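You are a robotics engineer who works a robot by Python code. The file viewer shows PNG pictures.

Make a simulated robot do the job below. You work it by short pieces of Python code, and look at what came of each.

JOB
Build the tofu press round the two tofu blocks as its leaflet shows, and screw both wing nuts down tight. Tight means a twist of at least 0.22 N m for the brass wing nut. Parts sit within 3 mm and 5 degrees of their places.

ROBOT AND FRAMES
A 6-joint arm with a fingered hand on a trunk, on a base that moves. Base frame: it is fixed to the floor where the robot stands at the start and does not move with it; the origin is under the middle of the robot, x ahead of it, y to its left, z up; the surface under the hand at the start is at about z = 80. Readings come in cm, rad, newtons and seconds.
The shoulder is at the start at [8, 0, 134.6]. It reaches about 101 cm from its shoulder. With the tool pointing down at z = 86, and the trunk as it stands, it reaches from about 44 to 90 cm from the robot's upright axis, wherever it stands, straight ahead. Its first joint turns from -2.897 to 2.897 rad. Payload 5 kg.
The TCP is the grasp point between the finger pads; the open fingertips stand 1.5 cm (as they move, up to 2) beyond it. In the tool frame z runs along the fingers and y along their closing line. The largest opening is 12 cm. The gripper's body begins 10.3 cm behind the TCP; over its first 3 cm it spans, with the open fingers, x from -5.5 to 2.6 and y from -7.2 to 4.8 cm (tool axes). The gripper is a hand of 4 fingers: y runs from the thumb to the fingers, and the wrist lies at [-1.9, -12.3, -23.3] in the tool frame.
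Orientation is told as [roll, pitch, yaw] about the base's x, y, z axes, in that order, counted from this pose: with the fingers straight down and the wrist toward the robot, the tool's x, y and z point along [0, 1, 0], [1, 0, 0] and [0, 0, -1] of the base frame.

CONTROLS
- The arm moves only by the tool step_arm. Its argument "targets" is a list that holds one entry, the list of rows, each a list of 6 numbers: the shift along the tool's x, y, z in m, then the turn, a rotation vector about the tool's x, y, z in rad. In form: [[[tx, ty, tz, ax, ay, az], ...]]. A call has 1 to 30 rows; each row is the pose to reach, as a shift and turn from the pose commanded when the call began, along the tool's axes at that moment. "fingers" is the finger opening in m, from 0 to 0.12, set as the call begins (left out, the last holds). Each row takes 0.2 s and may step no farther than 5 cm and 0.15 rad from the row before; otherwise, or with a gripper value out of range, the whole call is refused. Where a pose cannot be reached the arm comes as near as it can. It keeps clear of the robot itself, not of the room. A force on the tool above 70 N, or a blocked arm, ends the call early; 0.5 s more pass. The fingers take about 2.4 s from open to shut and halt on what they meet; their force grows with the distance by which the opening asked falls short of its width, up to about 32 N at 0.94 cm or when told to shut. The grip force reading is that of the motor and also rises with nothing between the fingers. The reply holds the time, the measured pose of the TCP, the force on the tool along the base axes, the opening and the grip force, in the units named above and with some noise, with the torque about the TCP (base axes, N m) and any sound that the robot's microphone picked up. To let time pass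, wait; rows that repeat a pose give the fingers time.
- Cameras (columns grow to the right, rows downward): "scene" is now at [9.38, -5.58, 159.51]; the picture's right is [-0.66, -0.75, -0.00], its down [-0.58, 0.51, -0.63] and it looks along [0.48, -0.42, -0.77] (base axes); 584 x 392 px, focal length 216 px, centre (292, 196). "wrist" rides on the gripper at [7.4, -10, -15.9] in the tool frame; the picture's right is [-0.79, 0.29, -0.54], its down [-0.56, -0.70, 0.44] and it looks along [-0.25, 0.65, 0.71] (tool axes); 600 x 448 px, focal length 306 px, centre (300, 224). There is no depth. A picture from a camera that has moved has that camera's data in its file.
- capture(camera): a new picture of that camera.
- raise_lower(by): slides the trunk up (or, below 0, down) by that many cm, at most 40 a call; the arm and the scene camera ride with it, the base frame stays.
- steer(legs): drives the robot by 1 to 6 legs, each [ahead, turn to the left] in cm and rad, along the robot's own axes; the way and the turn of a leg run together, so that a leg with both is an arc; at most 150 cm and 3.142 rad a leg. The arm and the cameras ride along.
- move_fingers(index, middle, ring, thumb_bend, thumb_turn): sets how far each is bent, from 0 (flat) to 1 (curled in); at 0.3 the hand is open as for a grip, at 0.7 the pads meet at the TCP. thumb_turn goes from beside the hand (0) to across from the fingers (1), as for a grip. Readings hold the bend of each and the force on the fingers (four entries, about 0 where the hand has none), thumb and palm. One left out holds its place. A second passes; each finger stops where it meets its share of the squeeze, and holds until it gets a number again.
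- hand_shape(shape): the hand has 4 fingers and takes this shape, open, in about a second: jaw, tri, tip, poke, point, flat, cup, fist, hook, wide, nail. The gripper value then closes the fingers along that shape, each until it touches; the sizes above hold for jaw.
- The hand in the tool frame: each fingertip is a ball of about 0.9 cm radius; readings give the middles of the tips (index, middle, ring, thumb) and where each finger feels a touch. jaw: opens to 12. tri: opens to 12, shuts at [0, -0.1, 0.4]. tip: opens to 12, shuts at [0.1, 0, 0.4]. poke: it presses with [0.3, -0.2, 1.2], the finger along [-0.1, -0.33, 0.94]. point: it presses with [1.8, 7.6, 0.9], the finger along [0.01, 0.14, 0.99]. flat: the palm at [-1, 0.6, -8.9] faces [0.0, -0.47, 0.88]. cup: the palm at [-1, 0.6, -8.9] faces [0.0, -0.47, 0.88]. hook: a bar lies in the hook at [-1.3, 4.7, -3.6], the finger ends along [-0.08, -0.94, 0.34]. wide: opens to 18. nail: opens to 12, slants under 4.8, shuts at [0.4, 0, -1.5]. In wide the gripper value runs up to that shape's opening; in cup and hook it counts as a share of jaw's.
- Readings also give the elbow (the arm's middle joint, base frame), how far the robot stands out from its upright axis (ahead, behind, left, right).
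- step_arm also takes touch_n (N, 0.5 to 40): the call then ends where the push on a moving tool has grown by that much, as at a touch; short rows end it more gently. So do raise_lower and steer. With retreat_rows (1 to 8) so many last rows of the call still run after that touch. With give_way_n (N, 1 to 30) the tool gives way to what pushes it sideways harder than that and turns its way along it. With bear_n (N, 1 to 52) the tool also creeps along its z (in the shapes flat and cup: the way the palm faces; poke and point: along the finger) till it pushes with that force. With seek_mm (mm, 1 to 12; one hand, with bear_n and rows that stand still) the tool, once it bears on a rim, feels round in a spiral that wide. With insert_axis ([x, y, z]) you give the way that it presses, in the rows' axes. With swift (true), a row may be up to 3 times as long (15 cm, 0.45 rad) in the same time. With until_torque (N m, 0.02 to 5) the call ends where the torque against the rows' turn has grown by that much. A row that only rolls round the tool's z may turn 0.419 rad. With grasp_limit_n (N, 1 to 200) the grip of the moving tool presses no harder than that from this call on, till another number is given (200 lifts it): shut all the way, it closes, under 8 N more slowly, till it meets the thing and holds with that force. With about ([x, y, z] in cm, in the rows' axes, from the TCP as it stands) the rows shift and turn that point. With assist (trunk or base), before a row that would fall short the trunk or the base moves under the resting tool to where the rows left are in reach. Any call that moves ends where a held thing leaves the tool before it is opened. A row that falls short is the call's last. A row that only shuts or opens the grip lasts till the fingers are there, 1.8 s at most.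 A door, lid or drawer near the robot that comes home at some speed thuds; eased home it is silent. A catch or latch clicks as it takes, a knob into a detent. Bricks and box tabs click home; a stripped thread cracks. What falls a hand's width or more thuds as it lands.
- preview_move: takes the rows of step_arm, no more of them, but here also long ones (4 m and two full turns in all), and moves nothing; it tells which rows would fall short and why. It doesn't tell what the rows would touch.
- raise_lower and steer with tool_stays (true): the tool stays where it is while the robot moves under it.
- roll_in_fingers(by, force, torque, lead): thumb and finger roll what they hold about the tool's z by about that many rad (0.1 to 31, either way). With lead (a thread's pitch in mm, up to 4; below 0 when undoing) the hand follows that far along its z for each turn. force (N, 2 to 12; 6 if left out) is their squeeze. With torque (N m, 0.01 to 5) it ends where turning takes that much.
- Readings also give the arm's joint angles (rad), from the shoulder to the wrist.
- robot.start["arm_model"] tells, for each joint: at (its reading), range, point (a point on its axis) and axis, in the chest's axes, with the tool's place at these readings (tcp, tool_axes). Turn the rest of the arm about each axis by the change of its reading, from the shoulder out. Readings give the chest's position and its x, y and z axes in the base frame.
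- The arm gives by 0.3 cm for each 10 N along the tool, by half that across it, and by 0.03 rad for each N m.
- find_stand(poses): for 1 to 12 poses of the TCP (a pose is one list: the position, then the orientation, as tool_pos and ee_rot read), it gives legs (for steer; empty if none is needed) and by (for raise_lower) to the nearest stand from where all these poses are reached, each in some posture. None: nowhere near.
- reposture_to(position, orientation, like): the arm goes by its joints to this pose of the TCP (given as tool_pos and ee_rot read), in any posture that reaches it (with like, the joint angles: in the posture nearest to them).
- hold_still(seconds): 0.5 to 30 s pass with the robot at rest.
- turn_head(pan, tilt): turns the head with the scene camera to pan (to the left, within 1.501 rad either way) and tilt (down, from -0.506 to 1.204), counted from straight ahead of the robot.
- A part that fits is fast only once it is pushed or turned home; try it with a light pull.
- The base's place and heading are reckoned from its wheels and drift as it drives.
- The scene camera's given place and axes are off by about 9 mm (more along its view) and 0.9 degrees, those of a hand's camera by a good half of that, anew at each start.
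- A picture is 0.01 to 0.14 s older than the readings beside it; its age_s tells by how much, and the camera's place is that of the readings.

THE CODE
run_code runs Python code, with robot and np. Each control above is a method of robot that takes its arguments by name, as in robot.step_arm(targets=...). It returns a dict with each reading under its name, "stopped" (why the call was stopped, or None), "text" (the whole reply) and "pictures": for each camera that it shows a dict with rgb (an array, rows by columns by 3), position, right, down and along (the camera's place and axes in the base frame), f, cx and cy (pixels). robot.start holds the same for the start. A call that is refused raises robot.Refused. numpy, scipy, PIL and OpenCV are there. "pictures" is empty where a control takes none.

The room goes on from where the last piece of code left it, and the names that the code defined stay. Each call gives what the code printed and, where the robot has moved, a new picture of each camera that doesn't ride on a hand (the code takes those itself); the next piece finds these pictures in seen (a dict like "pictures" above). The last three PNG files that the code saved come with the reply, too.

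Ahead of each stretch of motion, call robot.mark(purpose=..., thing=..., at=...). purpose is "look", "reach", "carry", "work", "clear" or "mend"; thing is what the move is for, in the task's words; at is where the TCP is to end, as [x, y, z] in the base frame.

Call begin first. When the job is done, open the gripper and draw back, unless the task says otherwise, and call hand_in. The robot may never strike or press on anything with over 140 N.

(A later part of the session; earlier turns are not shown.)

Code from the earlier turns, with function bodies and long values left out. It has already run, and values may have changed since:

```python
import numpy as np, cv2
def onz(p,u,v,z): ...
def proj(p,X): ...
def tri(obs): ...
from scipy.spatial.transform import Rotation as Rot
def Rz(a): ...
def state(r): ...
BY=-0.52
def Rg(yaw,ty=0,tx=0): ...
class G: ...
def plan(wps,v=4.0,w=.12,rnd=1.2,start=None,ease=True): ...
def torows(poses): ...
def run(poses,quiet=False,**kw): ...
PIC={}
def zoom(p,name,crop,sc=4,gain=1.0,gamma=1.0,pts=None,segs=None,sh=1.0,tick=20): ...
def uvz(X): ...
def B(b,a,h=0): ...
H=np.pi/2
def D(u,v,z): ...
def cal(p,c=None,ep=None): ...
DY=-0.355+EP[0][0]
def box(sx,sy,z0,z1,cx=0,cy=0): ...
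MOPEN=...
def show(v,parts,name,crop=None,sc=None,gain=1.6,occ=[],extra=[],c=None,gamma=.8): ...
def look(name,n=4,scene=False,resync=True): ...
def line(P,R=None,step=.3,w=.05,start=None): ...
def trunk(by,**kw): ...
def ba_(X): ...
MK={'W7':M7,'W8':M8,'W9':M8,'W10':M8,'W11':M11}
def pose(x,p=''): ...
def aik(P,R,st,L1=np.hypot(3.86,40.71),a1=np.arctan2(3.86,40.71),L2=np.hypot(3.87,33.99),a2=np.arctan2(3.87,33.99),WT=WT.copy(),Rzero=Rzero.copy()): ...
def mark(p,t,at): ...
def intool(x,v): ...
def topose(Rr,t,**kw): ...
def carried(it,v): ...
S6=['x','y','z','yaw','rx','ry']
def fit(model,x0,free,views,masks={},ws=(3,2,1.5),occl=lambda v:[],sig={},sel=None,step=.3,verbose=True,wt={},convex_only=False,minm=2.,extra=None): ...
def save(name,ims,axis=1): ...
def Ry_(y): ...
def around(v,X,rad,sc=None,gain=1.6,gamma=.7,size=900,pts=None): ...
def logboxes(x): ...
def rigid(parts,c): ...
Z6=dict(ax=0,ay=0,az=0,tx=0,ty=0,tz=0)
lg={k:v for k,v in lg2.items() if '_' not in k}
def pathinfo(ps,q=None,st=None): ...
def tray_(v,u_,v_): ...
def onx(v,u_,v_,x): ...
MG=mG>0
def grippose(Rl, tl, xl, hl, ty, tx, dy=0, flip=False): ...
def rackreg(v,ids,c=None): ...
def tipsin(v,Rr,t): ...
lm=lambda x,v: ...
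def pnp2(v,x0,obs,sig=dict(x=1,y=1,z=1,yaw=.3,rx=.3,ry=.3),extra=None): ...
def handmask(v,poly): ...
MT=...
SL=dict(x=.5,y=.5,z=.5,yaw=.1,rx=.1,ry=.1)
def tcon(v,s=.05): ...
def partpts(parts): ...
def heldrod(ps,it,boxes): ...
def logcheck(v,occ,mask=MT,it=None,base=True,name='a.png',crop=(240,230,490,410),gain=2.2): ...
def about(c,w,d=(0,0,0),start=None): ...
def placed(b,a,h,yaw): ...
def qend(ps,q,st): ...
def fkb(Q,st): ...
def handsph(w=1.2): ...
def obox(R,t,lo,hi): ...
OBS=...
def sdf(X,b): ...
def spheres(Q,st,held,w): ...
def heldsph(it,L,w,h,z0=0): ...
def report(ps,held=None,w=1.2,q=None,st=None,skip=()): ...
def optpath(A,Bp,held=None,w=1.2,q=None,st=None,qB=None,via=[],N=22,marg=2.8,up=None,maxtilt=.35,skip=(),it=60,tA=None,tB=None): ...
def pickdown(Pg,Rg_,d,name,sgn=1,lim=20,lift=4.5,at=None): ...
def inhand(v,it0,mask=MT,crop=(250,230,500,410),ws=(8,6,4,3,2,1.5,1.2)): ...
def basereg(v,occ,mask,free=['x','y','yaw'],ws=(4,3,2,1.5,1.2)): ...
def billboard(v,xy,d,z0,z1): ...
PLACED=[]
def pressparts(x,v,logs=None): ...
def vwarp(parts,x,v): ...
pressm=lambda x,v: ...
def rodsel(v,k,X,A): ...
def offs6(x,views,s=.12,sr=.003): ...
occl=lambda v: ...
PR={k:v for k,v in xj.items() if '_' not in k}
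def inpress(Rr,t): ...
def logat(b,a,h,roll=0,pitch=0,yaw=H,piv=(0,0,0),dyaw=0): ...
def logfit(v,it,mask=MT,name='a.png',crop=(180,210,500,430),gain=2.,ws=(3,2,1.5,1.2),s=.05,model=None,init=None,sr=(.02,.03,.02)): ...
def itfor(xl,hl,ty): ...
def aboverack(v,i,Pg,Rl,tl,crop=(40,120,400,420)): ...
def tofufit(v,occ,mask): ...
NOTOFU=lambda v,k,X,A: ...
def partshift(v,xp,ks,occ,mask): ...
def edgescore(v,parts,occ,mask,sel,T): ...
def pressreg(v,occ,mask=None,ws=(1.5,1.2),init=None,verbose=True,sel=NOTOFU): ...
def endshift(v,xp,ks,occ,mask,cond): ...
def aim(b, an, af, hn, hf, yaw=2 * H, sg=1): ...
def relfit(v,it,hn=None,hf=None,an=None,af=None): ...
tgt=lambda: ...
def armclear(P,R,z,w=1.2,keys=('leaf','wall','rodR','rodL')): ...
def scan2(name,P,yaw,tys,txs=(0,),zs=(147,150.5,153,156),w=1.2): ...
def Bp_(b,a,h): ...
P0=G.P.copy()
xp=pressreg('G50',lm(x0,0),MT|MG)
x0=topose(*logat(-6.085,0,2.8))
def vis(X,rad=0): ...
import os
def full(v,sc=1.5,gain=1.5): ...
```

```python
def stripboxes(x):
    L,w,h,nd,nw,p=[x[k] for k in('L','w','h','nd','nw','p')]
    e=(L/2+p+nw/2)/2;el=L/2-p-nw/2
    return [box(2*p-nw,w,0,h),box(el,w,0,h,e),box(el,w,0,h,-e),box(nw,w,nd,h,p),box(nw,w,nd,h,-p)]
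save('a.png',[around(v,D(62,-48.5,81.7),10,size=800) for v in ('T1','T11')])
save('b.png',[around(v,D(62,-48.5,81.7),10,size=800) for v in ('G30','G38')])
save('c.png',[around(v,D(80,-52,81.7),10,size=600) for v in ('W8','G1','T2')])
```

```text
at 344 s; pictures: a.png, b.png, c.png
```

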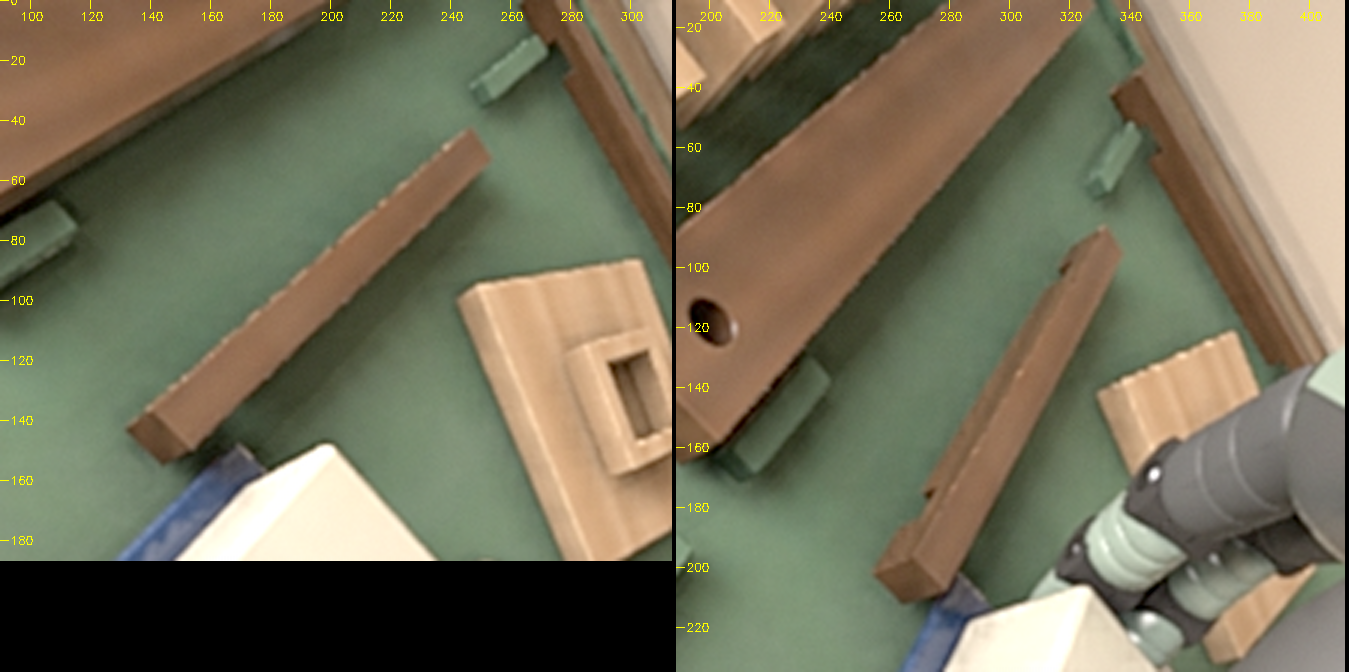

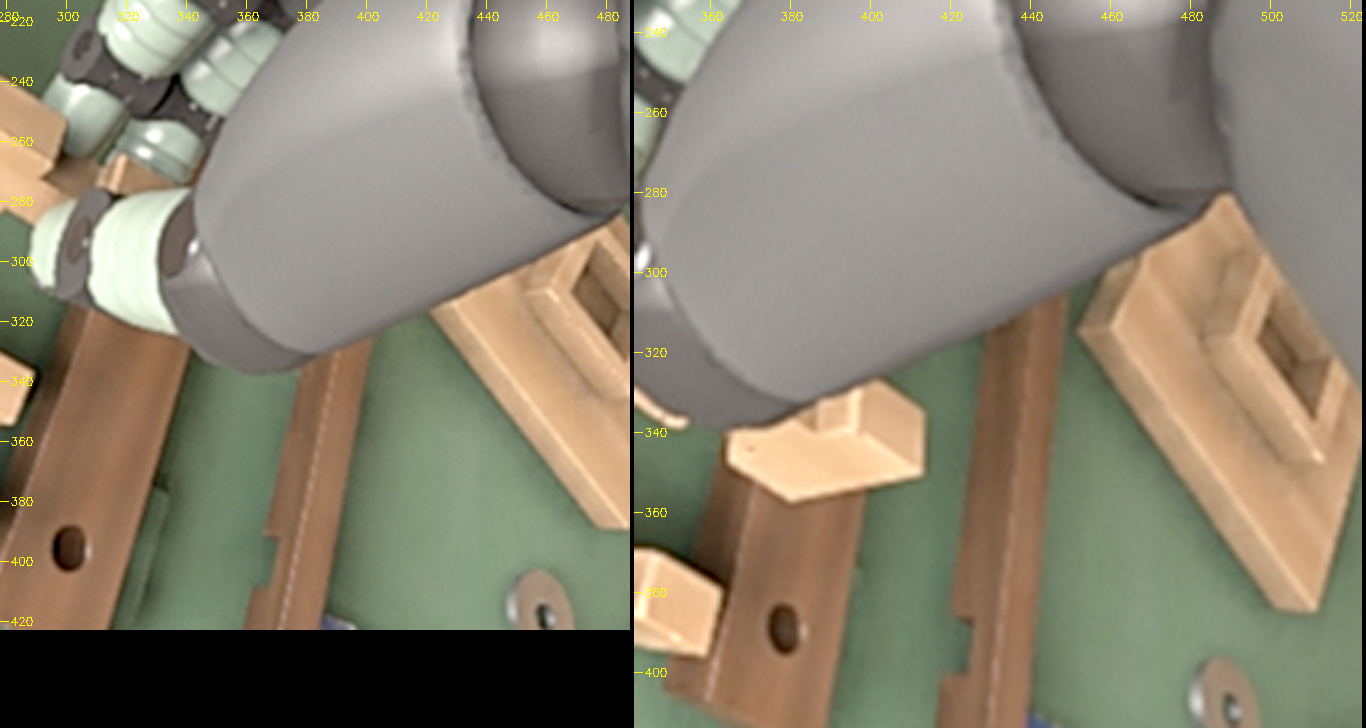

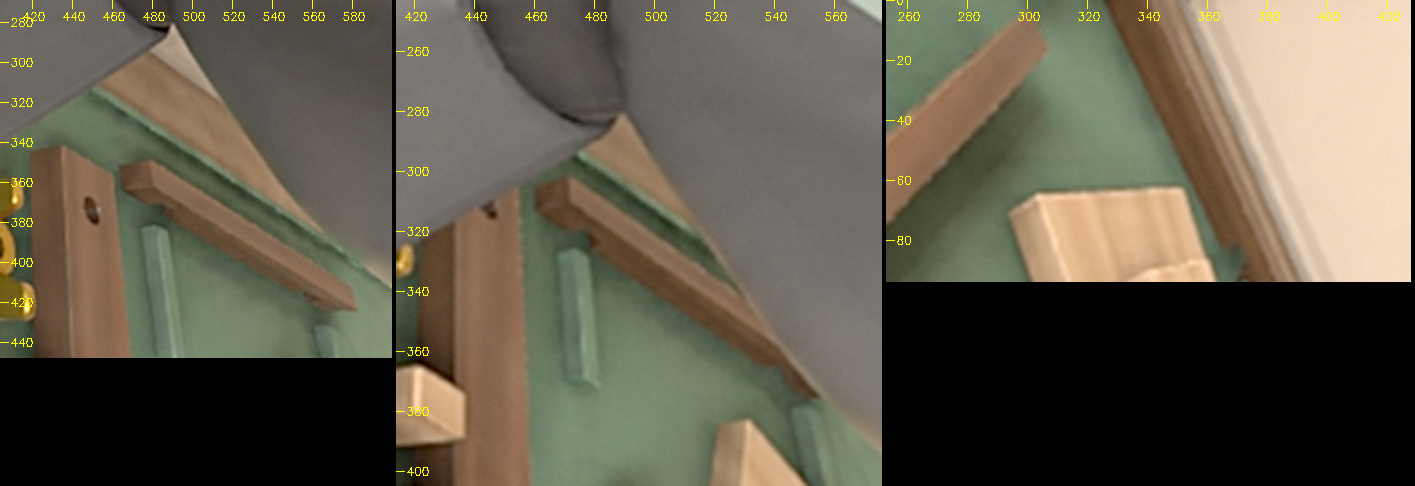

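```python
def T3(obs):
    X,e=tri([(cal(PIC[v]),u,w) for v,u,w in obs]);print(np.round(X,2),'uvz',np.round(uvz(X),2),[list(map(float,k)) for k in e]);return X
T3([('T1',139.5,135),('T11',266,193.5)]);T3([('T1',153.5,149.5),('T11',279,208)]);T3([('T1',132,143.5),('T11',255,202)]);T3([('T1',247,42.5),('T11',331.5,86)]);T3([('T1',254,53),('T11',338,95.5)])
for v,u,w in [('W8',464,352),('W8',479,348),('W8',581,424),('G1',461,311),('G1',472,302)]:
    print(v,u,w,[np.round(uvz(onz(cal(PIC[v]),u,w,z)),2) for z in (80.87,82.45)])
```

```text
[ 31.24 -64.49  82.34] uvz [ 52.54 -48.73  82.34] [[-0.1, 0.3], [0.1, -0.3]]
[ 30.5  -65.54  82.7 ] uvz [ 52.24 -49.97  82.7 ] [[-0.3, 0.8], [0.3, -0.8]]
[ 30.97 -64.54  81.15] uvz [ 52.31 -48.87  81.15] [[-0.2, 0.6], [0.2, -0.6]]
[ 46.81 -70.69  82.49] uvz [ 69.3  -48.84  82.49] [[-0.1, 0.3], [0.1, -0.3]]
[ 46.24 -71.67  82.62] uvz [ 69.12 -49.97  82.62] [[-0.1, 0.3], [0.1, -0.3]]
W8 464 352 [array([ 80.  , -46.56,  80.87]), array([ 78.83, -44.1 ,  82.45])]
W8 479 348 [array([ 81.37, -49.08,  80.87]), array([ 80.07, -46.39,  82.45])]
W8 581 424 [array([ 79.77, -66.99,  80.87]), array([ 78.62, -62.66,  82.45])]
G1 461 311 [array([ 79.43, -46.98,  80.87]), array([ 77.85, -44.9 ,  82.45])]
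G1 472 302 [array([ 81.89, -49.14,  80.87]), array([ 80.13, -46.9 ,  82.45])]
at 344 s; pictures: none, as the robot has not moved
```

```python
def sm1(x,v): return vwarp([(Rz(x['1yaw']),D(x['1u'],x['1v'],x['z']),stripboxes(x)),(Rz(x['2yaw']),D(x['2u'],x['2v'],x['z']),stripboxes(x))],x,v)
sp=dict(L=17,w=1.22,h=1.6,nd=.8,nw=1.3,p=6.075,z=80.87);sp.update({'1u':60.8,'1v':-49.4,'1yaw':DY,'2u':79.7,'2v':-54.9,'2yaw':DY+H})
vs=['T1','T2','T11','T10','G30','G37','G1','W8','G42']
for v in vs: MK.setdefault(v,MOPEN)
x,ks,s2=offs6(sp,vs,.15,.002)
save('a.png',[show(v,sm1(x,v),None,sc=3) for v in ('T1','T11','W8')])
print({v:(v in MK and MK[v] is MOPEN, MK[v] is MG, MK[v] is MT) for v in vs})
save('b.png',[show(v,sm1(x,v),None,sc=3) for v in ('G1','G42','G37')])
```

```text
{'T1': (False, False, False), 'T2': (False, False, False), 'T11': (False, False, False), 'T10': (False, False, False), 'G30': (False, False, True), 'G37': (False, True, False), 'G1': (False, True, False), 'W8': (False, False, False), 'G42': (True, False, False)}
at 344 s; pictures: a.png, b.png
```

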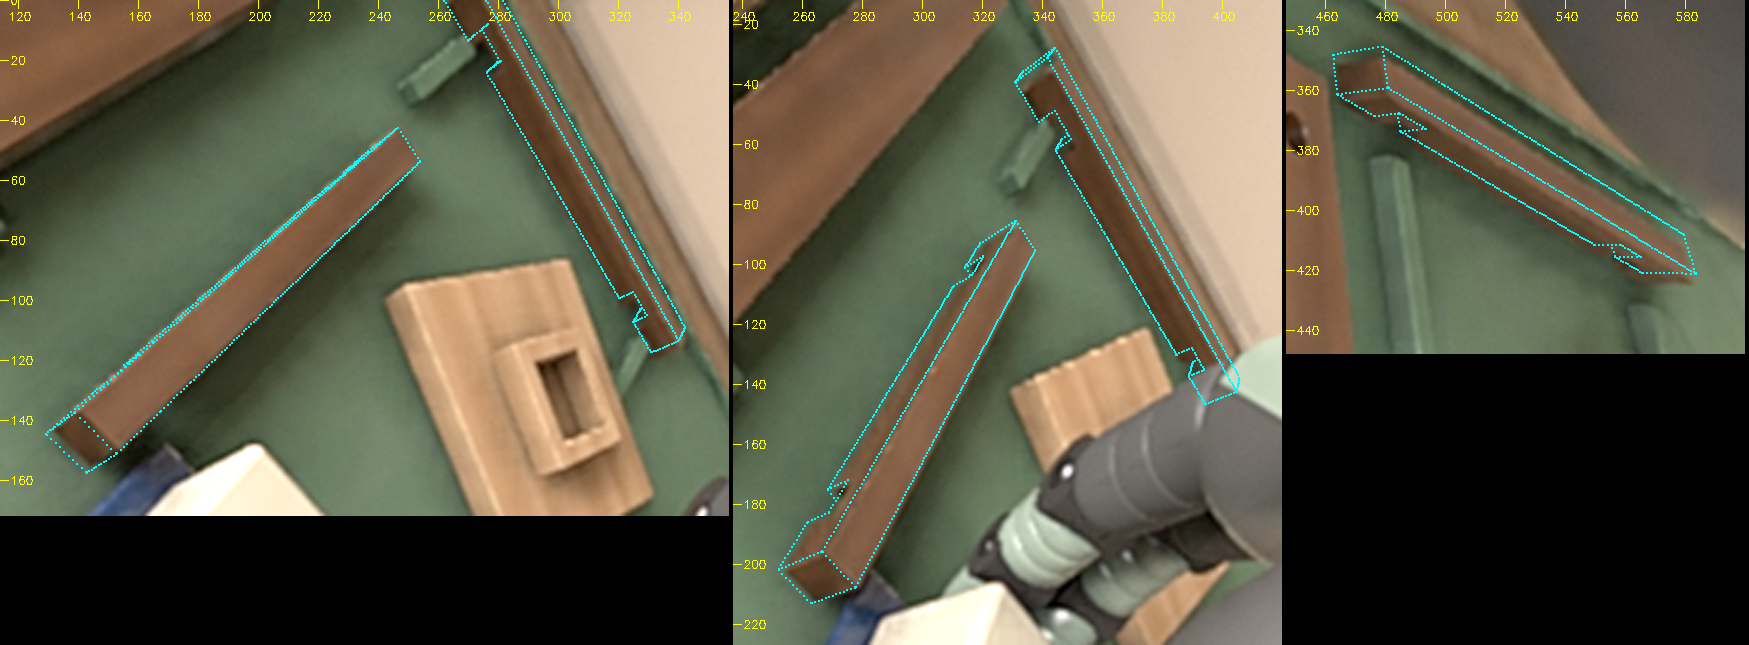

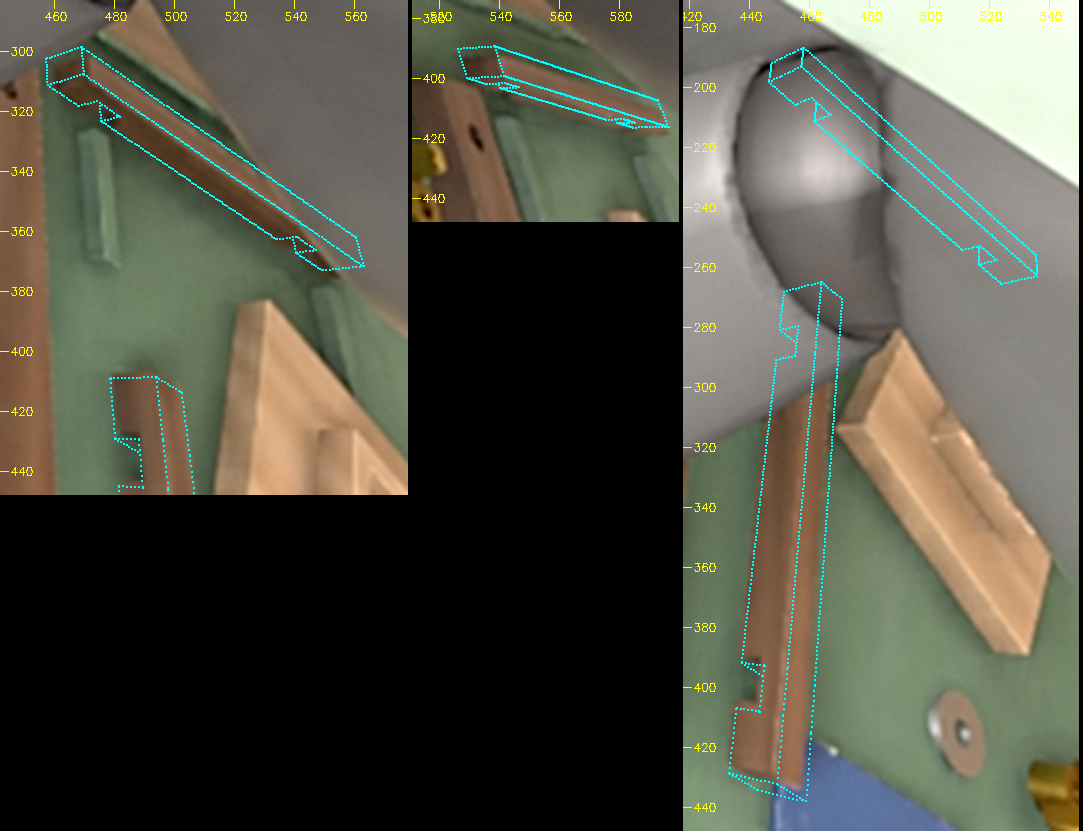

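```python
sp.update({'1u':60.95,'2u':79.3,'2v':-55.3})
MS={v:MOPEN for v in vs};MS.update(G30=MT|MG,G37=MG,G1=MG,G42=MG|MT)
MS['T11']=MOPEN|handmask(0,[(300,200),(360,230),(360,350),(230,350)])
x,ks,s2=offs6(sp,vs,.15,.002)
fr=['1u','1v','1yaw','2u','2v','2yaw','z','L','w','h','nd','nw','p']
s2.update(z=.1,L=.2,w=.1,h=.15,nd=.1,nw=.1,p=.1)
x=fit(sm1,x,fr+ks,vs,MS,ws=(3,2,1.5,1.2),sig=s2,verbose=False,step=.15)
print({k:round(float(x[k]),3) for k in fr});print({v:[round(x['%s_%s'%(v,k)],2) for k in 'xyz'] for v in vs})
sp={k:float(x[k]) for k in sp}
save('a.png',[show(v,sm1(x,v),None,sc=3) for v in ('T1','T11','W8')])
save('b.png',[show(v,sm1(x,v),None,sc=3) for v in ('G1','G42','G37')])
```

```text
{'1u': 60.962, '1v': -49.433, '1yaw': -0.372, '2u': 79.486, '2v': -55.255, '2yaw': 1.193, 'z': 80.848, 'L': 16.961, 'w': 1.236, 'h': 1.52, 'nd': 0.804, 'nw': 1.32, 'p': 6.098}
{'T1': [np.float64(0.02), np.float64(0.05), np.float64(0.05)], 'T2': [np.float64(0.02), np.float64(-0.02), np.float64(-0.01)], 'T11': [np.float64(-0.1), np.float64(-0.03), np.float64(0.1)], 'T10': [np.float64(0.03), np.float64(-0.05), np.float64(-0.12)], 'G30': [np.float64(-0.01), np.float64(-0.07), np.float64(0.06)], 'G37': [np.float64(0.07), np.float64(0.05), np.float64(-0.06)], 'G1': [np.float64(0.0), np.float64(-0.0), np.float64(0.08)], 'W8': [np.float64(0.04), np.float64(0.05), np.float64(-0.09)], 'G42': [np.float64(-0.06), np.float64(0.03), np.float64(-0.05)]}
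at 344 s; pictures: a.png, b.png
```

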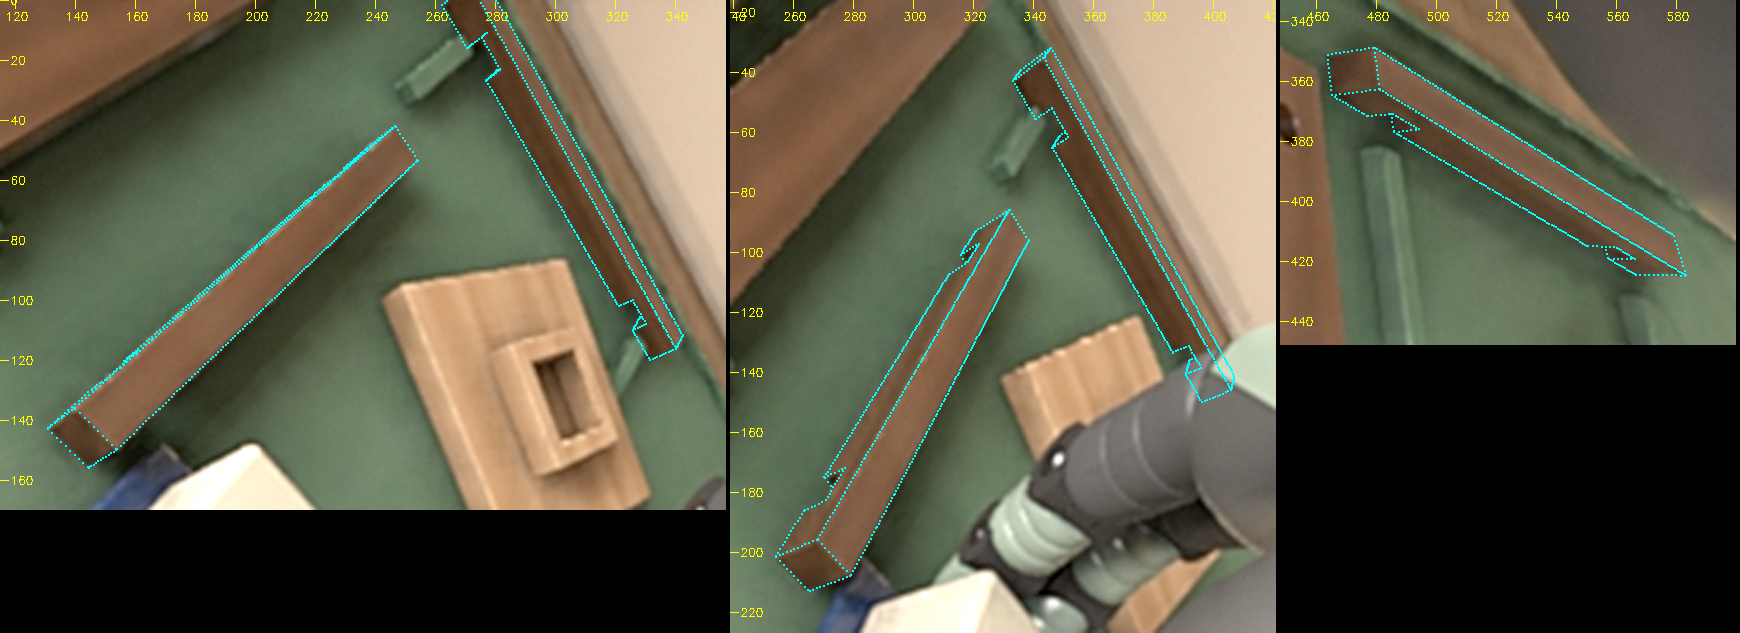

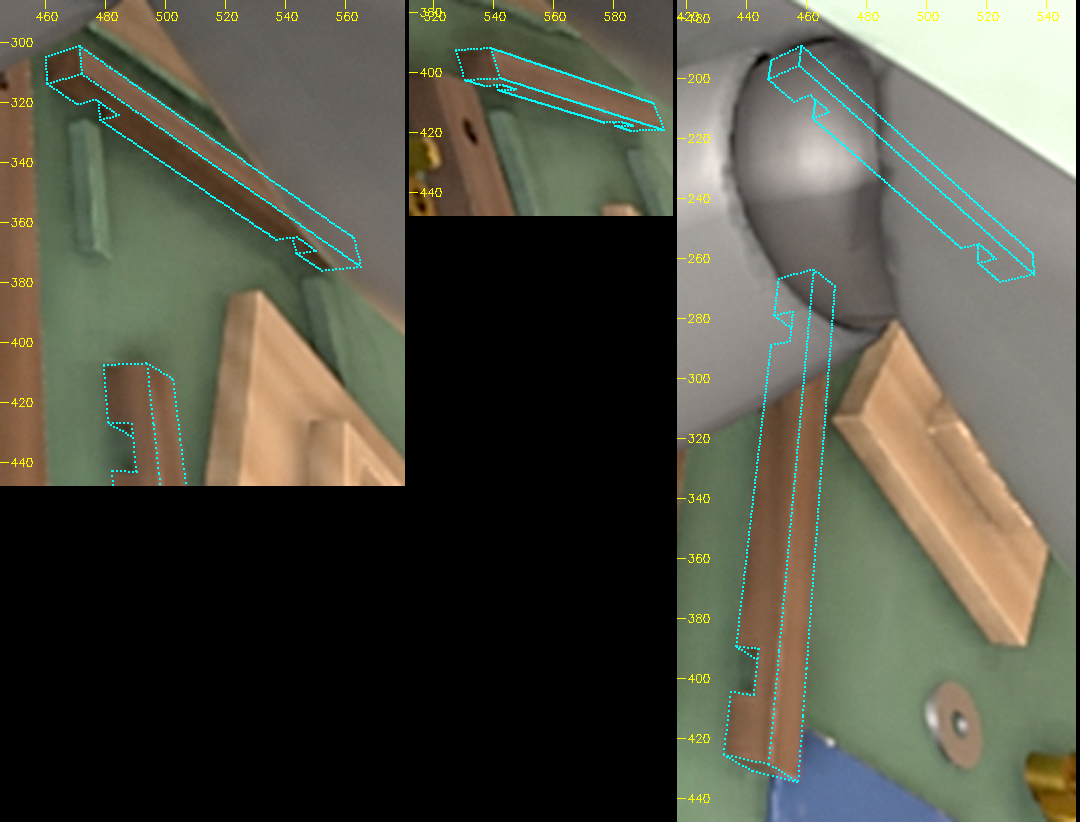

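```python
sp.update(L=17.,w=1.22,h=1.56,nd=.8,nw=1.3,p=6.08)
stm=lambda x,v:[(*pose(x),stripboxes(sp))]
def strippose(i): return Rz(sp['%dyaw'%i]),D(sp['%du'%i],sp['%dv'%i],sp['z'])
G.reg=pose(PR);print(np.round(handsph(1.2),1).tolist())
q_,st=state(G.last)
def clr(P_,R_,z,w=1.2,held=None,keys=('leaf','wall','rodR','rodL'),hand=True):
    s=np.r_[st[:3],z];sol=[q for q in aik(P_,R_,s) if q[5]<0 and abs(q[4])<1.75 and q[3]>.38 and abs(q[5])<1.98]
    if not sol: return None
    _,_,X,rad,el=spheres(np.array(sol[:1]),s,held,w);return [round(float((sdf(X,OBS[k])-rad).min()),1) for k in keys],round(float(el[0,0]),1),np.round(sol[0],2)
for a in (6.08,-6.08):
  for xl in (-3.5,-2,0,2,3.5):
    P_,R_=grippose(*logat(0,a,4.9,yaw=2*H),xl,1.1,0,0)
    print(a,xl,np.round(ba_(P_),1),clr(P_,R_,156),clr(P_,R_,152))
for i,fl in ((1,True),(2,False)):
  for xl in (-2,0,2):
    P_,R_=grippose(*strippose(i),xl,1.1,0,0,flip=fl)
    print('pick',i,xl,np.round(uvz(P_),1),[clr(P_,R_,z,keys=('wall','shelfR','rodR')) for z in (156,153,150)])
```

```text
[[0.0, -1.5, 0.4, 1.0], [0.2, -2.3, -1.3, 1.2], [0.3, -3.0, -3.2, 1.3], [0.4, -3.7, -5.2, 1.5], [0.3, -4.0, -7.5, 2.3], [0.0, -4.3, -10.5, 2.7], [1.1, 1.4, 0.5, 0.9], [-1.1, 1.4, 0.5, 0.9], [1.3, 2.3, -1.1, 1.0], [-1.1, 2.3, -1.1, 1.0], [1.4, 3.6, -3.6, 1.2], [-1.0, 3.6, -3.6, 1.2], [1.4, 3.5, -7.5, 1.5], [-1.4, 3.5, -7.5, 1.5], [-3.9, 3.3, -7.3, 1.6], [-3.4, 2.0, -3.8, 1.3], [-3.3, -0.6, -6.3, 1.3], [-1.5, 0.0, -9.8, 4.2], [-1.5, -3.5, -13.0, 4.4], [-1.5, -7.5, -17.3, 4.3], [7.4, -10.0, -15.9, 2.5], [3.5, -9.0, -16.5, 2.2]]
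6.08 -3.5 [3.5 6.  6.4] None ([6.0, 4.6, 9.4, 1.2], 23.4, array([-1.01,  0.7 ,  0.  ,  0.66,  0.63, -1.11, -1.29]))
6.08 -2 [2.  6.  6.4] ([8.7, 6.1, 10.0, 0.5], 23.5, array([-1.03,  0.72,  0.  ,  0.49,  0.68, -0.98, -1.38])) ([4.6, 6.1, 10.0, 0.5], 22.2, array([-1.03,  0.64,  0.  ,  0.78,  0.61, -1.14, -1.24]))
6.08 0 [0.  6.  6.4] ([6.2, 8.0, 9.7, 0.8], 21.5, array([-1.04,  0.62,  0.  ,  0.69,  0.64, -1.05, -1.3 ])) ([3.0, 8.0, 9.7, 0.8], 20.7, array([-1.04,  0.57,  0.  ,  0.9 ,  0.6 , -1.18, -1.19]))
6.08 2 [-2.   6.   6.4] ([4.6, 10.0, 9.7, 0.4], 19.9, array([-1.06,  0.54,  0.  ,  0.82,  0.62, -1.08, -1.24])) ([2.0, 10.0, 9.7, 0.4], 19.3, array([-1.06,  0.51,  0.  ,  1.01,  0.58, -1.21, -1.15]))
6.08 3.5 [-3.5  6.   6.4] ([3.7, 11.4, 9.8, 0.5], 18.8, array([-1.08,  0.5 ,  0.  ,  0.91,  0.61, -1.11, -1.21])) ([1.2, 11.4, 9.8, 0.5], 18.3, array([-1.08,  0.47,  0.  ,  1.08,  0.57, -1.22, -1.12]))
-6.08 -3.5 [ 3.5 -6.1  6.4] ([8.9, 7.5, 0.9, 12.7], 24.5, array([-0.83,  0.54,  0.  ,  0.83,  0.66, -1.22, -1.44])) ([7.0, 7.5, 0.9, 12.7], 23.7, array([-0.83,  0.51,  0.  ,  1.01,  0.63, -1.34, -1.35]))
-6.08 -2 [ 2.  -6.1  6.4] ([8.0, 9.0, -0.4, 12.5], 23.1, array([-0.83,  0.49,  0.  ,  0.92,  0.65, -1.25, -1.41])) ([6.4, 8.9, -0.4, 12.5], 22.5, array([-0.83,  0.46,  0.  ,  1.09,  0.62, -1.36, -1.33]))
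-6.08 0 [ 0.  -6.1  6.4] ([7.0, 10.9, -1.1, 12.6], 21.4, array([-0.85,  0.42,  0.  ,  1.03,  0.64, -1.28, -1.38])) ([5.7, 10.9, -1.1, 12.6], 20.9, array([-0.85,  0.4 ,  0.  ,  1.18,  0.62, -1.38, -1.3 ]))
-6.08 2 [-2.  -6.1  6.4] ([5.7, 12.8, 0.1, 12.5], 19.8, array([-0.86,  0.36,  0.  ,  1.12,  0.63, -1.3 , -1.34])) ([5.1, 12.8, 0.1, 12.5], 19.4, array([-0.86,  0.35,  0.  ,  1.26,  0.61, -1.4 , -1.27]))
-6.08 3.5 [-3.5 -6.1  6.4] ([4.2, 14.3, 1.4, 12.6], 18.7, array([-0.87,  0.32,  0.  ,  1.18,  0.62, -1.31, -1.32])) ([4.2, 14.3, 1.4, 12.6], 18.4, array([-0.87,  0.31,  0.  ,  1.32,  0.61, -1.41, -1.25]))
pick 1 -2 [ 59.  -49.4  82.4] [None, ([22.0, 16.0, 31.4], 33.8, array([-0.05,  0.59,  0.  ,  0.62,  0.48, -1.65, -2.34])), ([22.0, 16.0, 31.4], 31.9, array([-0.05,  0.53,  0.  ,  0.82,  0.49, -1.78, -2.27]))]
pick 1 0 [ 61.  -49.4  82.4] [None, ([20.0, 16.0, 30.9], 37.0, array([-0.07,  0.7 ,  0.  ,  0.42,  0.49, -1.56, -2.37])), ([20.0, 16.0, 30.9], 34.1, array([-0.07,  0.6 ,  0.  ,  0.7 ,  0.49, -1.72, -2.28]))]
pick 1 2 [ 63.  -49.4  82.4] [None, None, ([18.0, 16.0, 30.7], 36.6, array([-0.09,  0.69,  0.  ,  0.54,  0.5 , -1.64, -2.3 ]))]
pick 2 -2 [ 79.5 -57.3  82.4] [None, None, ([4.7, 18.6, 33.3], 37.1, array([-0.15,  0.71,  0.  ,  0.49,  0.54, -0.72, -0.92]))]
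pick 2 0 [ 79.5 -55.3  82.4] [None, None, ([4.7, 20.6, 31.3], 34.9, array([-0.18,  0.64,  0.  ,  0.63,  0.49, -0.76, -0.83]))]
pick 2 2 [ 79.5 -53.3  82.4] [None, ([4.7, 22.6, 29.3], 35.8, array([-0.21,  0.67,  0.  ,  0.46,  0.55, -0.63, -0.9 ])), ([4.7, 22.6, 29.3], 33.2, array([-0.21,  0.59,  0.  ,  0.72,  0.45, -0.79, -0.77]))]
at 344 s; pictures: none, as the robot has not moved
```

```python
for z in (151,149.5,148,146.5):
    print(z,[ (lambda c:None if c is None else (c[0],c[2][3],c[2][5]))(clr(*p,z,keys=('leaf','rodR','rodL','wall'))) for p in [grippose(*strippose(1),-3.1,1.05,0,0,flip=True),grippose(*logat(0,-6.08,4.9,yaw=2*H,roll=.04),3.1,1.05,0,0.04),grippose(*strippose(2),-3.1,1.05,0,0),grippose(*logat(0,6.08,4.9,yaw=2*H,roll=-.04),-3.1,1.05,0,-.04),(B(0,0,8),Rg(BY+H)),(B(0,0,11),Rg(BY+H))]])
Rl,tl=strippose(1);Pg,RgL=grippose(Rl,tl,-3.1,1.05,0,0,flip=True)
DZ=7.5
OBS['strip1']=obox(*strippose(1),[-8.5,-.6,0],[8.5,.6,1.6]);OBS['bar']=obox(Rz(DY),D(64,-42.2,80.85),[-14,-1.7,0],[14,1.7,1.5])
A=(G.P+[0,0,2.6],G.R);Bp=(Pg+[0,0,2.3+DZ],RgL)
wp=optpath(A,Bp,None,w=2.2)
ps=line(G.P+[0,0,1.2],step=.6);ps+=plan(wp,4,.13,1.0,start=ps[-1])
print(report(ps,None,w=2.2));print(np.round([ba_(p[0]) for p in ps],1).tolist())
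print(robot.preview_move(targets=[torows(ps)])['text'][:200])
```

```text
151 [([26.9, 31.6, 55.4, 23.1], np.float64(0.82), np.float64(-1.77)), ([4.1, 1.2, 12.2, 13.8], np.float64(1.33), np.float64(-1.44)), None, ([4.4, 8.8, 1.3, 5.1], np.float64(0.76), np.float64(-1.14)), ([3.4, 5.2, 6.6, 9.5], np.float64(1.16), np.float64(-1.35)), ([4.3, 6.4, 6.7, 9.5], np.float64(1.25), np.float64(-1.43))]
149.5 [([26.2, 31.6, 55.4, 23.1], np.float64(0.9), np.float64(-1.82)), ([3.8, 1.2, 12.2, 13.8], np.float64(1.38), np.float64(-1.48)), ([27.6, 34.3, 57.8, 4.7], np.float64(0.45), np.float64(-0.71)), ([3.1, 8.8, 1.3, 5.1], np.float64(0.83), np.float64(-1.19)), ([2.7, 5.2, 6.6, 9.5], np.float64(1.2), np.float64(-1.39)), ([3.6, 6.4, 6.7, 9.5], np.float64(1.29), np.float64(-1.46))]
148 [([25.6, 31.6, 55.4, 23.1], np.float64(0.97), np.float64(-1.87)), ([3.5, 1.2, 12.2, 13.8], np.float64(1.42), np.float64(-1.51)), ([26.1, 34.3, 57.8, 4.7], np.float64(0.6), np.float64(-0.8)), ([2.0, 8.8, 1.3, 5.1], np.float64(0.9), np.float64(-1.23)), ([2.1, 5.2, 6.6, 9.5], np.float64(1.25), np.float64(-1.43)), ([2.9, 6.4, 6.7, 9.5], np.float64(1.33), np.float64(-1.5))]
146.5 [([25.1, 31.6, 55.4, 23.1], np.float64(1.03), np.float64(-1.91)), ([3.2, 1.2, 12.2, 13.8], np.float64(1.46), np.float64(-1.55)), ([25.1, 34.3, 57.1, 4.7], np.float64(0.7), np.float64(-0.86)), ([1.0, 8.8, 1.3, 5.1], np.float64(0.96), np.float64(-1.27)), ([1.5, 5.2, 6.6, 9.5], np.float64(1.29), np.float64(-1.46)), ([2.3, 6.4, 6.7, 9.5], np.float64(1.36), np.float64(-1.53))]
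opt cost 28.5 pen 0.01
rows 20 mdq 0.24 q4min 1.04 |q6|max 1.92 {'stack': '0.6(row0,hand7)', 'rodR': '2.7(row7,hand11)', 'leaf': '1.4(row0,arm)', 'logF': '0.3(row0,hand0)', 'logL': '3.6(row0,hand6)'} qend [-0.04  0.47  0.    1.04  0.51 -1.92 -2.21]
True
[[-5.8, 0.3, 7.0], [-5.8, 0.3, 7.4], [-5.8, 0.3, 7.8], [-5.9, 0.0, 8.4], [-6.3, -1.6, 9.6], [-6.9, -4.5, 10.7], [-7.6, -7.8, 11.5], [-8.1, -11.0, 12.1], [-8.4, -14.4, 12.4], [-8.4, -17.9, 12.5], [-8.2, -21.4, 12.4], [-7.8, -25.0, 12.1], [-7.3, -28.6, 11.8], [-6.8, -32.1, 11.4], [-6.2, -35.7, 11.0], [-5.7, -39.2, 10.6], [-5.1, -42.8, 10.1], [-4.6, -46.4, 9.7], [-4.3, -48.9, 9.5], [-4.1, -49.7, 9.4]]
every row is in reach
fingertips at the last pose, as now bent (base frame): [[35.4, -65.2, 91.6], [37.3, -65.9, 91.6], [38.7, -68.6, 99.7], [35.2, -68.5, 91.7]]
at 344 s; pictures: scene
```

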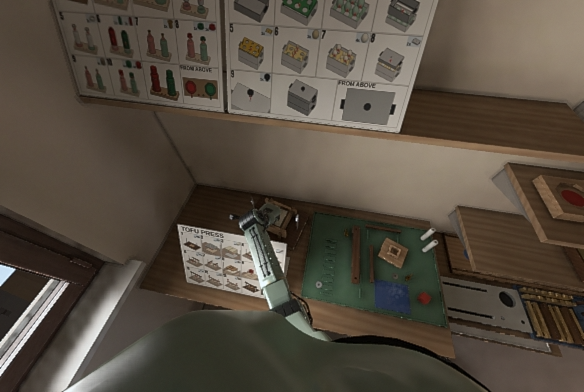

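```python
DZ=7.0
A=(G.P+[0,0,2.6],G.R);Bp=(Pg+[0,0,2.3+DZ],RgL)
wp=optpath(A,Bp,None,w=2.2)
ps=line(G.P+[0,0,1.2],step=.6);ps+=plan(wp,4,.13,1.0,start=ps[-1]);assert report(ps,None,w=2.2)
mark('reach','first dark strip',Pg)
r=run(ps,fingers=.021)
trunk(-DZ)
def stripreg(v,i,mask=MG,crop=None):
    m=rigid([(*strippose(i),stripboxes(sp))],strippose(i)[1]);y=fit(m,Z6,['tx','ty','tz','yaw'] if 'yaw' in Z6 else ['tx','ty','tz'],[v],{v:mask},ws=(4,3,2,1.5,1.2),sig=dict(tx=.3,ty=.3,tz=.1,yaw=.01),step=.15)
    d=np.array([y['tx'],y['ty'],y['tz']]);show(v,m(y,0),'a.png',gain=1.8,crop=crop);return d,m(y,0)
look('G51');d,parts=stripreg('G51',1);Rl,tl=strippose(1);print(Z6,uvz(d),tipsin('G51',Rl,tl+d),(G.P-Pg-d)@Rl)
```

```text
opt cost 28.6 pen 0.01
rows 20 mdq 0.24 q4min 1.02 |q6|max 1.91 {'stack': '0.6(row0,hand7)', 'rodR': '2.7(row7,hand11)', 'leaf': '1.4(row0,arm)', 'logF': '0.3(row0,hand0)', 'logL': '3.6(row0,hand6)'} qend [-0.04  0.47  0.    1.02  0.5  -1.91 -2.22]
t 348.9 pos [35.87, -66.86, 91.46] rot [-0.001, 0.0, 1.198] F [0.7, 0.3, 0.5] M [-0.04, 0.02, 0.02] w 1.97 ff [0.1, 0.1, 0.1, 0.0, 0.0, 0.1] q [-0.04, 0.466, 0.0, 1.026, 0.504, -1.904, -2.215] z 155.98
trunk [3.87, -22.92, 149.18] [36.0, -66.87, 84.48] None
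G51 cam [ 35.9  -66.85  84.59] [-0.0018, 0.0031, 1.1966] read [36.02, -66.89, 84.47] [-0.001, 0.0, 1.198] w 1.97 tips [[1.11, 2.08, 0.51], [-1.07, 1.95, 0.58], [-3.31, -0.81, -6.65], [0.01, -2.1, 0.38]] ff [0.1, 0.0, 0.1, 0.0, 0.0, 0.1] meanF [-0.18, 0.24, -0.04] M [-0.02, 0.0, 0.06]
tx=-0.047(0.040) ty=0.170(0.029) tz=0.010(0.061) {'G51': (232, 0.21)}
{'ax': 0, 'ay': 0, 'az': 0, 'tx': 0, 'ty': 0, 'tz': 0} [-0.11  0.14  0.01] [[-4.22  2.15  3.21]
 [-2.04  2.01  3.15]
 [-3.13 -2.04  3.36]] [-0.02  0.06  2.2 ]
at 351 s; pictures: scene, a.png
```

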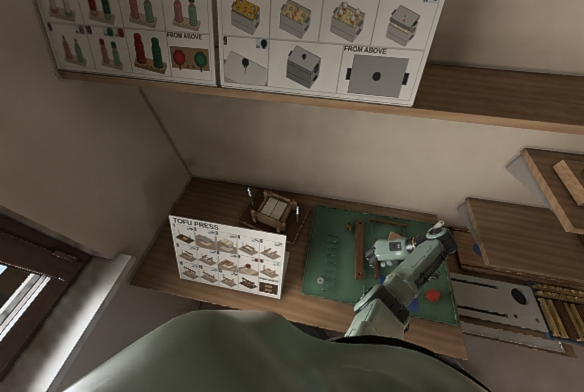

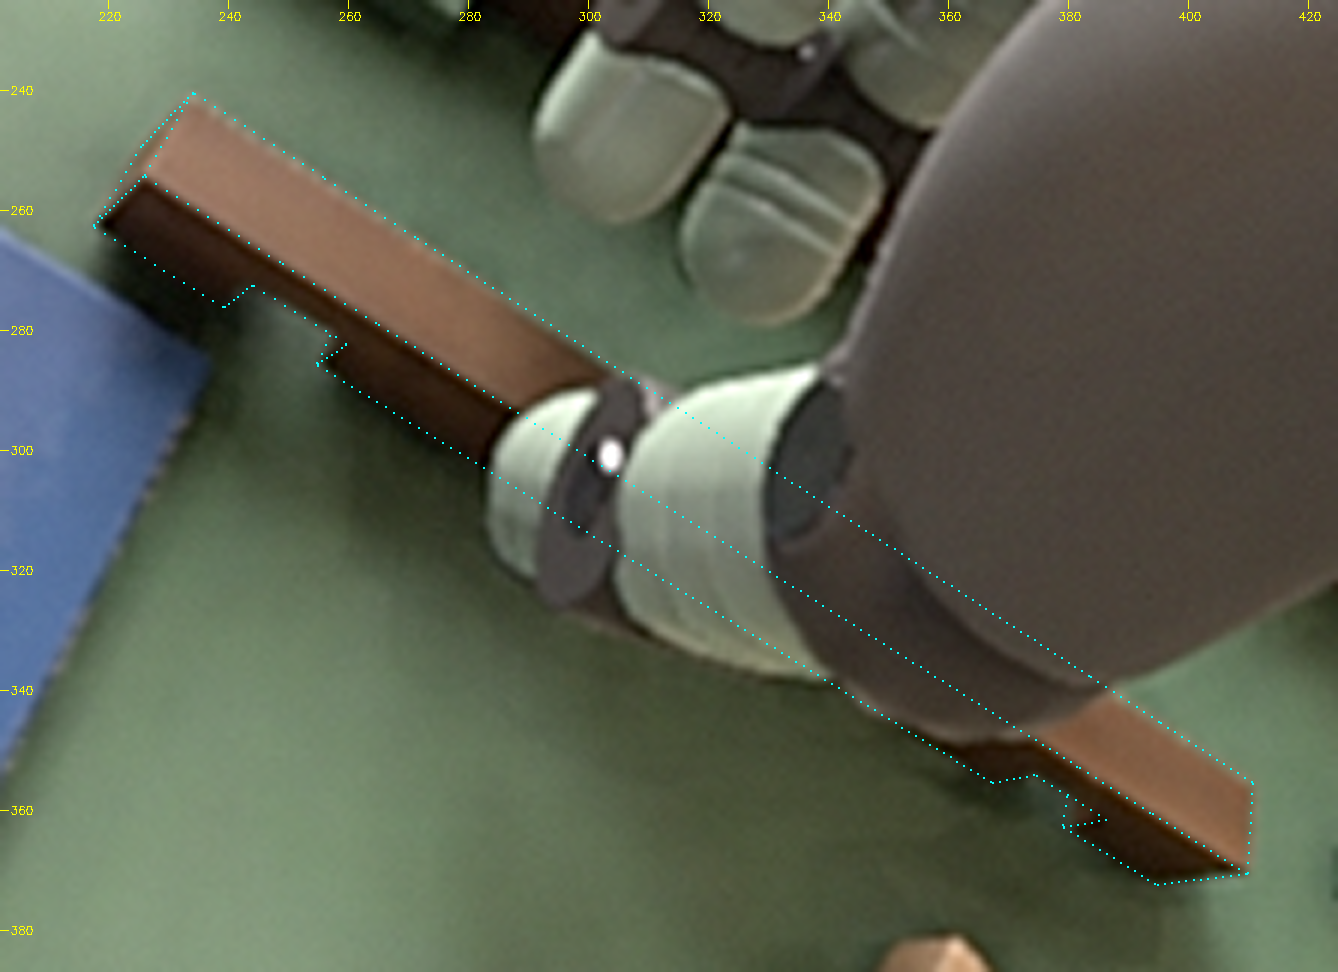

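```python
Pg,RgL=grippose(Rl,tl+d,-3.0,1.05,0,0,flip=True)
P0=Pg+[0,0,.5];ps=line(P0,RgL,step=.35)+line(Pg-[0,0,.25],RgL,step=.1,start=(P0,RgL))
r=run(ps,touch_n=2.0);print(r.get('touch'),r['fingertips'],G.P-Pg)
```

```text
t 353.7 pos [36.03, -67.05, 82.33] rot [-0.001, 0.002, 1.198] F [0.9, -0.4, 0.4] M [0.0, 0.0, -0.03] w 1.97 ff [0.0, 0.0, 0.0, 0.0, 0.7, 0.0] q [-0.042, 0.489, 0.0, 0.918, 0.492, -1.829, -2.255] z 149.17
  >> touch: [-, -, -, [0.57, -2.48, 1.55]]
  >> stopped in row 11: the force on the tool changed by as much as was asked; the commanded pose now lies on the row's line, as far along as the tool got
[None, None, None, [0.57, -2.48, 1.55]] [[1.11, 2.08, 0.51], [-1.07, 1.95, 0.58], [-3.31, -0.81, -6.65], [0.01, -2.1, 0.38]] [ 0.05 -0.1  -0.06]
at 354 s; pictures: scene
```

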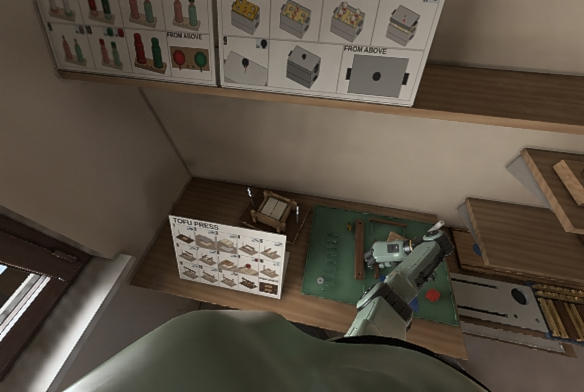

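```python
r=run([(G.P,G.R)]*2,fingers=0.0,grasp_limit_n=16);print(r['fingertips'])
mark('carry','first dark strip',B(-3,-6.08,6.4))
P0=G.P.copy();r=run(line(P0+[0,0,.8],step=.4)+line(P0+[0,0,2.2],step=.7,start=(P0+[0,0,.8],G.R)))
look('G52')
def inhand2(v,it0,model,mask=MT,crop=(190,210,440,400),ws=(4,3,2,1.5,1.2),gain=1.8):
    MK[v]=mask;x0=carried(it0,v)
    x=fit(model,x0,S6,[v],MK,ws=ws,sig=SL,step=.12,extra=tcon(v))
    P,R=PIC[v]['tool'];print('touch in part',[np.round(((P+R@np.array(t))-pose(x)[1])@pose(x)[0],2).tolist() for t in PIC[v]['r']['touch'] if t])
    it=intool(x,v);print(Rot.from_matrix(it[0]@np.diag([1.,-1,-1])).as_rotvec().round(3),it[1])
    show(v,model(x,0),'a.png',crop=crop,gain=gain);return it
IS=inhand2('G52',itfor(3.0,1.0,0),stm);print(SL)
```

```text
t 355.2 pos [36.04, -67.05, 82.3] rot [-0.001, 0.0, 1.198] F [-0.7, 0.2, -0.3] M [-0.02, -0.01, 0.01] w 0.7 ff [8.4, 7.7, 0.1, 0.0, 16.2, 0.0] q [-0.042, 0.49, 0.0, 0.916, 0.492, -1.827, -2.255] z 149.17
  >> mean force: [0.05, -0.01, 0.81]
  >> touch: [[1.12, 0.64, 0.44], [-1.18, 0.61, 0.42], -, [-0.02, -0.57, 0.4]]
[[1.13, 1.22, 0.4], [-1.28, 1.11, 0.51], [-3.29, -0.79, -7.29], [-0.02, -1.34, 0.35]]
t 356.6 pos [36.2, -67.14, 84.56] rot [0.0, -0.007, 1.195] F [0.1, -0.5, 0.0] M [0.01, 0.0, 0.0] w 0.7 ff [7.9, 7.8, 0.0, 0.0, 15.9, 0.0] q [-0.04, 0.476, 0.0, 1.004, 0.508, -1.899, -2.22] z 149.17
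  >> touch: [[1.06, 0.65, 0.45], [-1.14, 0.63, 0.41], -, [0.0, -0.63, 0.39]]
G52 cam [ 36.13 -66.95  84.63] [0.001, -0.0049, 1.1986] read [36.19, -67.14, 84.54] [0.0, -0.007, 1.195] w 0.7 tips [[1.13, 1.22, 0.4], [-1.09, 1.22, 0.52], [-3.31, -0.59, -7.68], [-0.02, -1.34, 0.35]] ff [7.9, 7.8, 0.0, 0.0, 15.7, 0.0] meanF [0.1, -0.16, -0.29] M [-0.02, 0.0, -0.02]
x=38.901(0.040) y=-68.046(0.031) z=83.126(0.058) yaw=2.769(0.005) rx=0.013(0.018) ry=-0.009(0.007) {'G52': (312, 0.15)}
touch in part [[4.02, -0.55, 0.97], [1.91, -0.64, 1.14], [3.04, 0.62, 1.04]]
[0.02 0.01 0.  ] [-2.98 -0.02  1.5 ]
{'x': 0.5, 'y': 0.5, 'z': 0.5, 'yaw': 0.1, 'rx': 0.1, 'ry': 0.1}
at 357 s; pictures: scene, a.png
```

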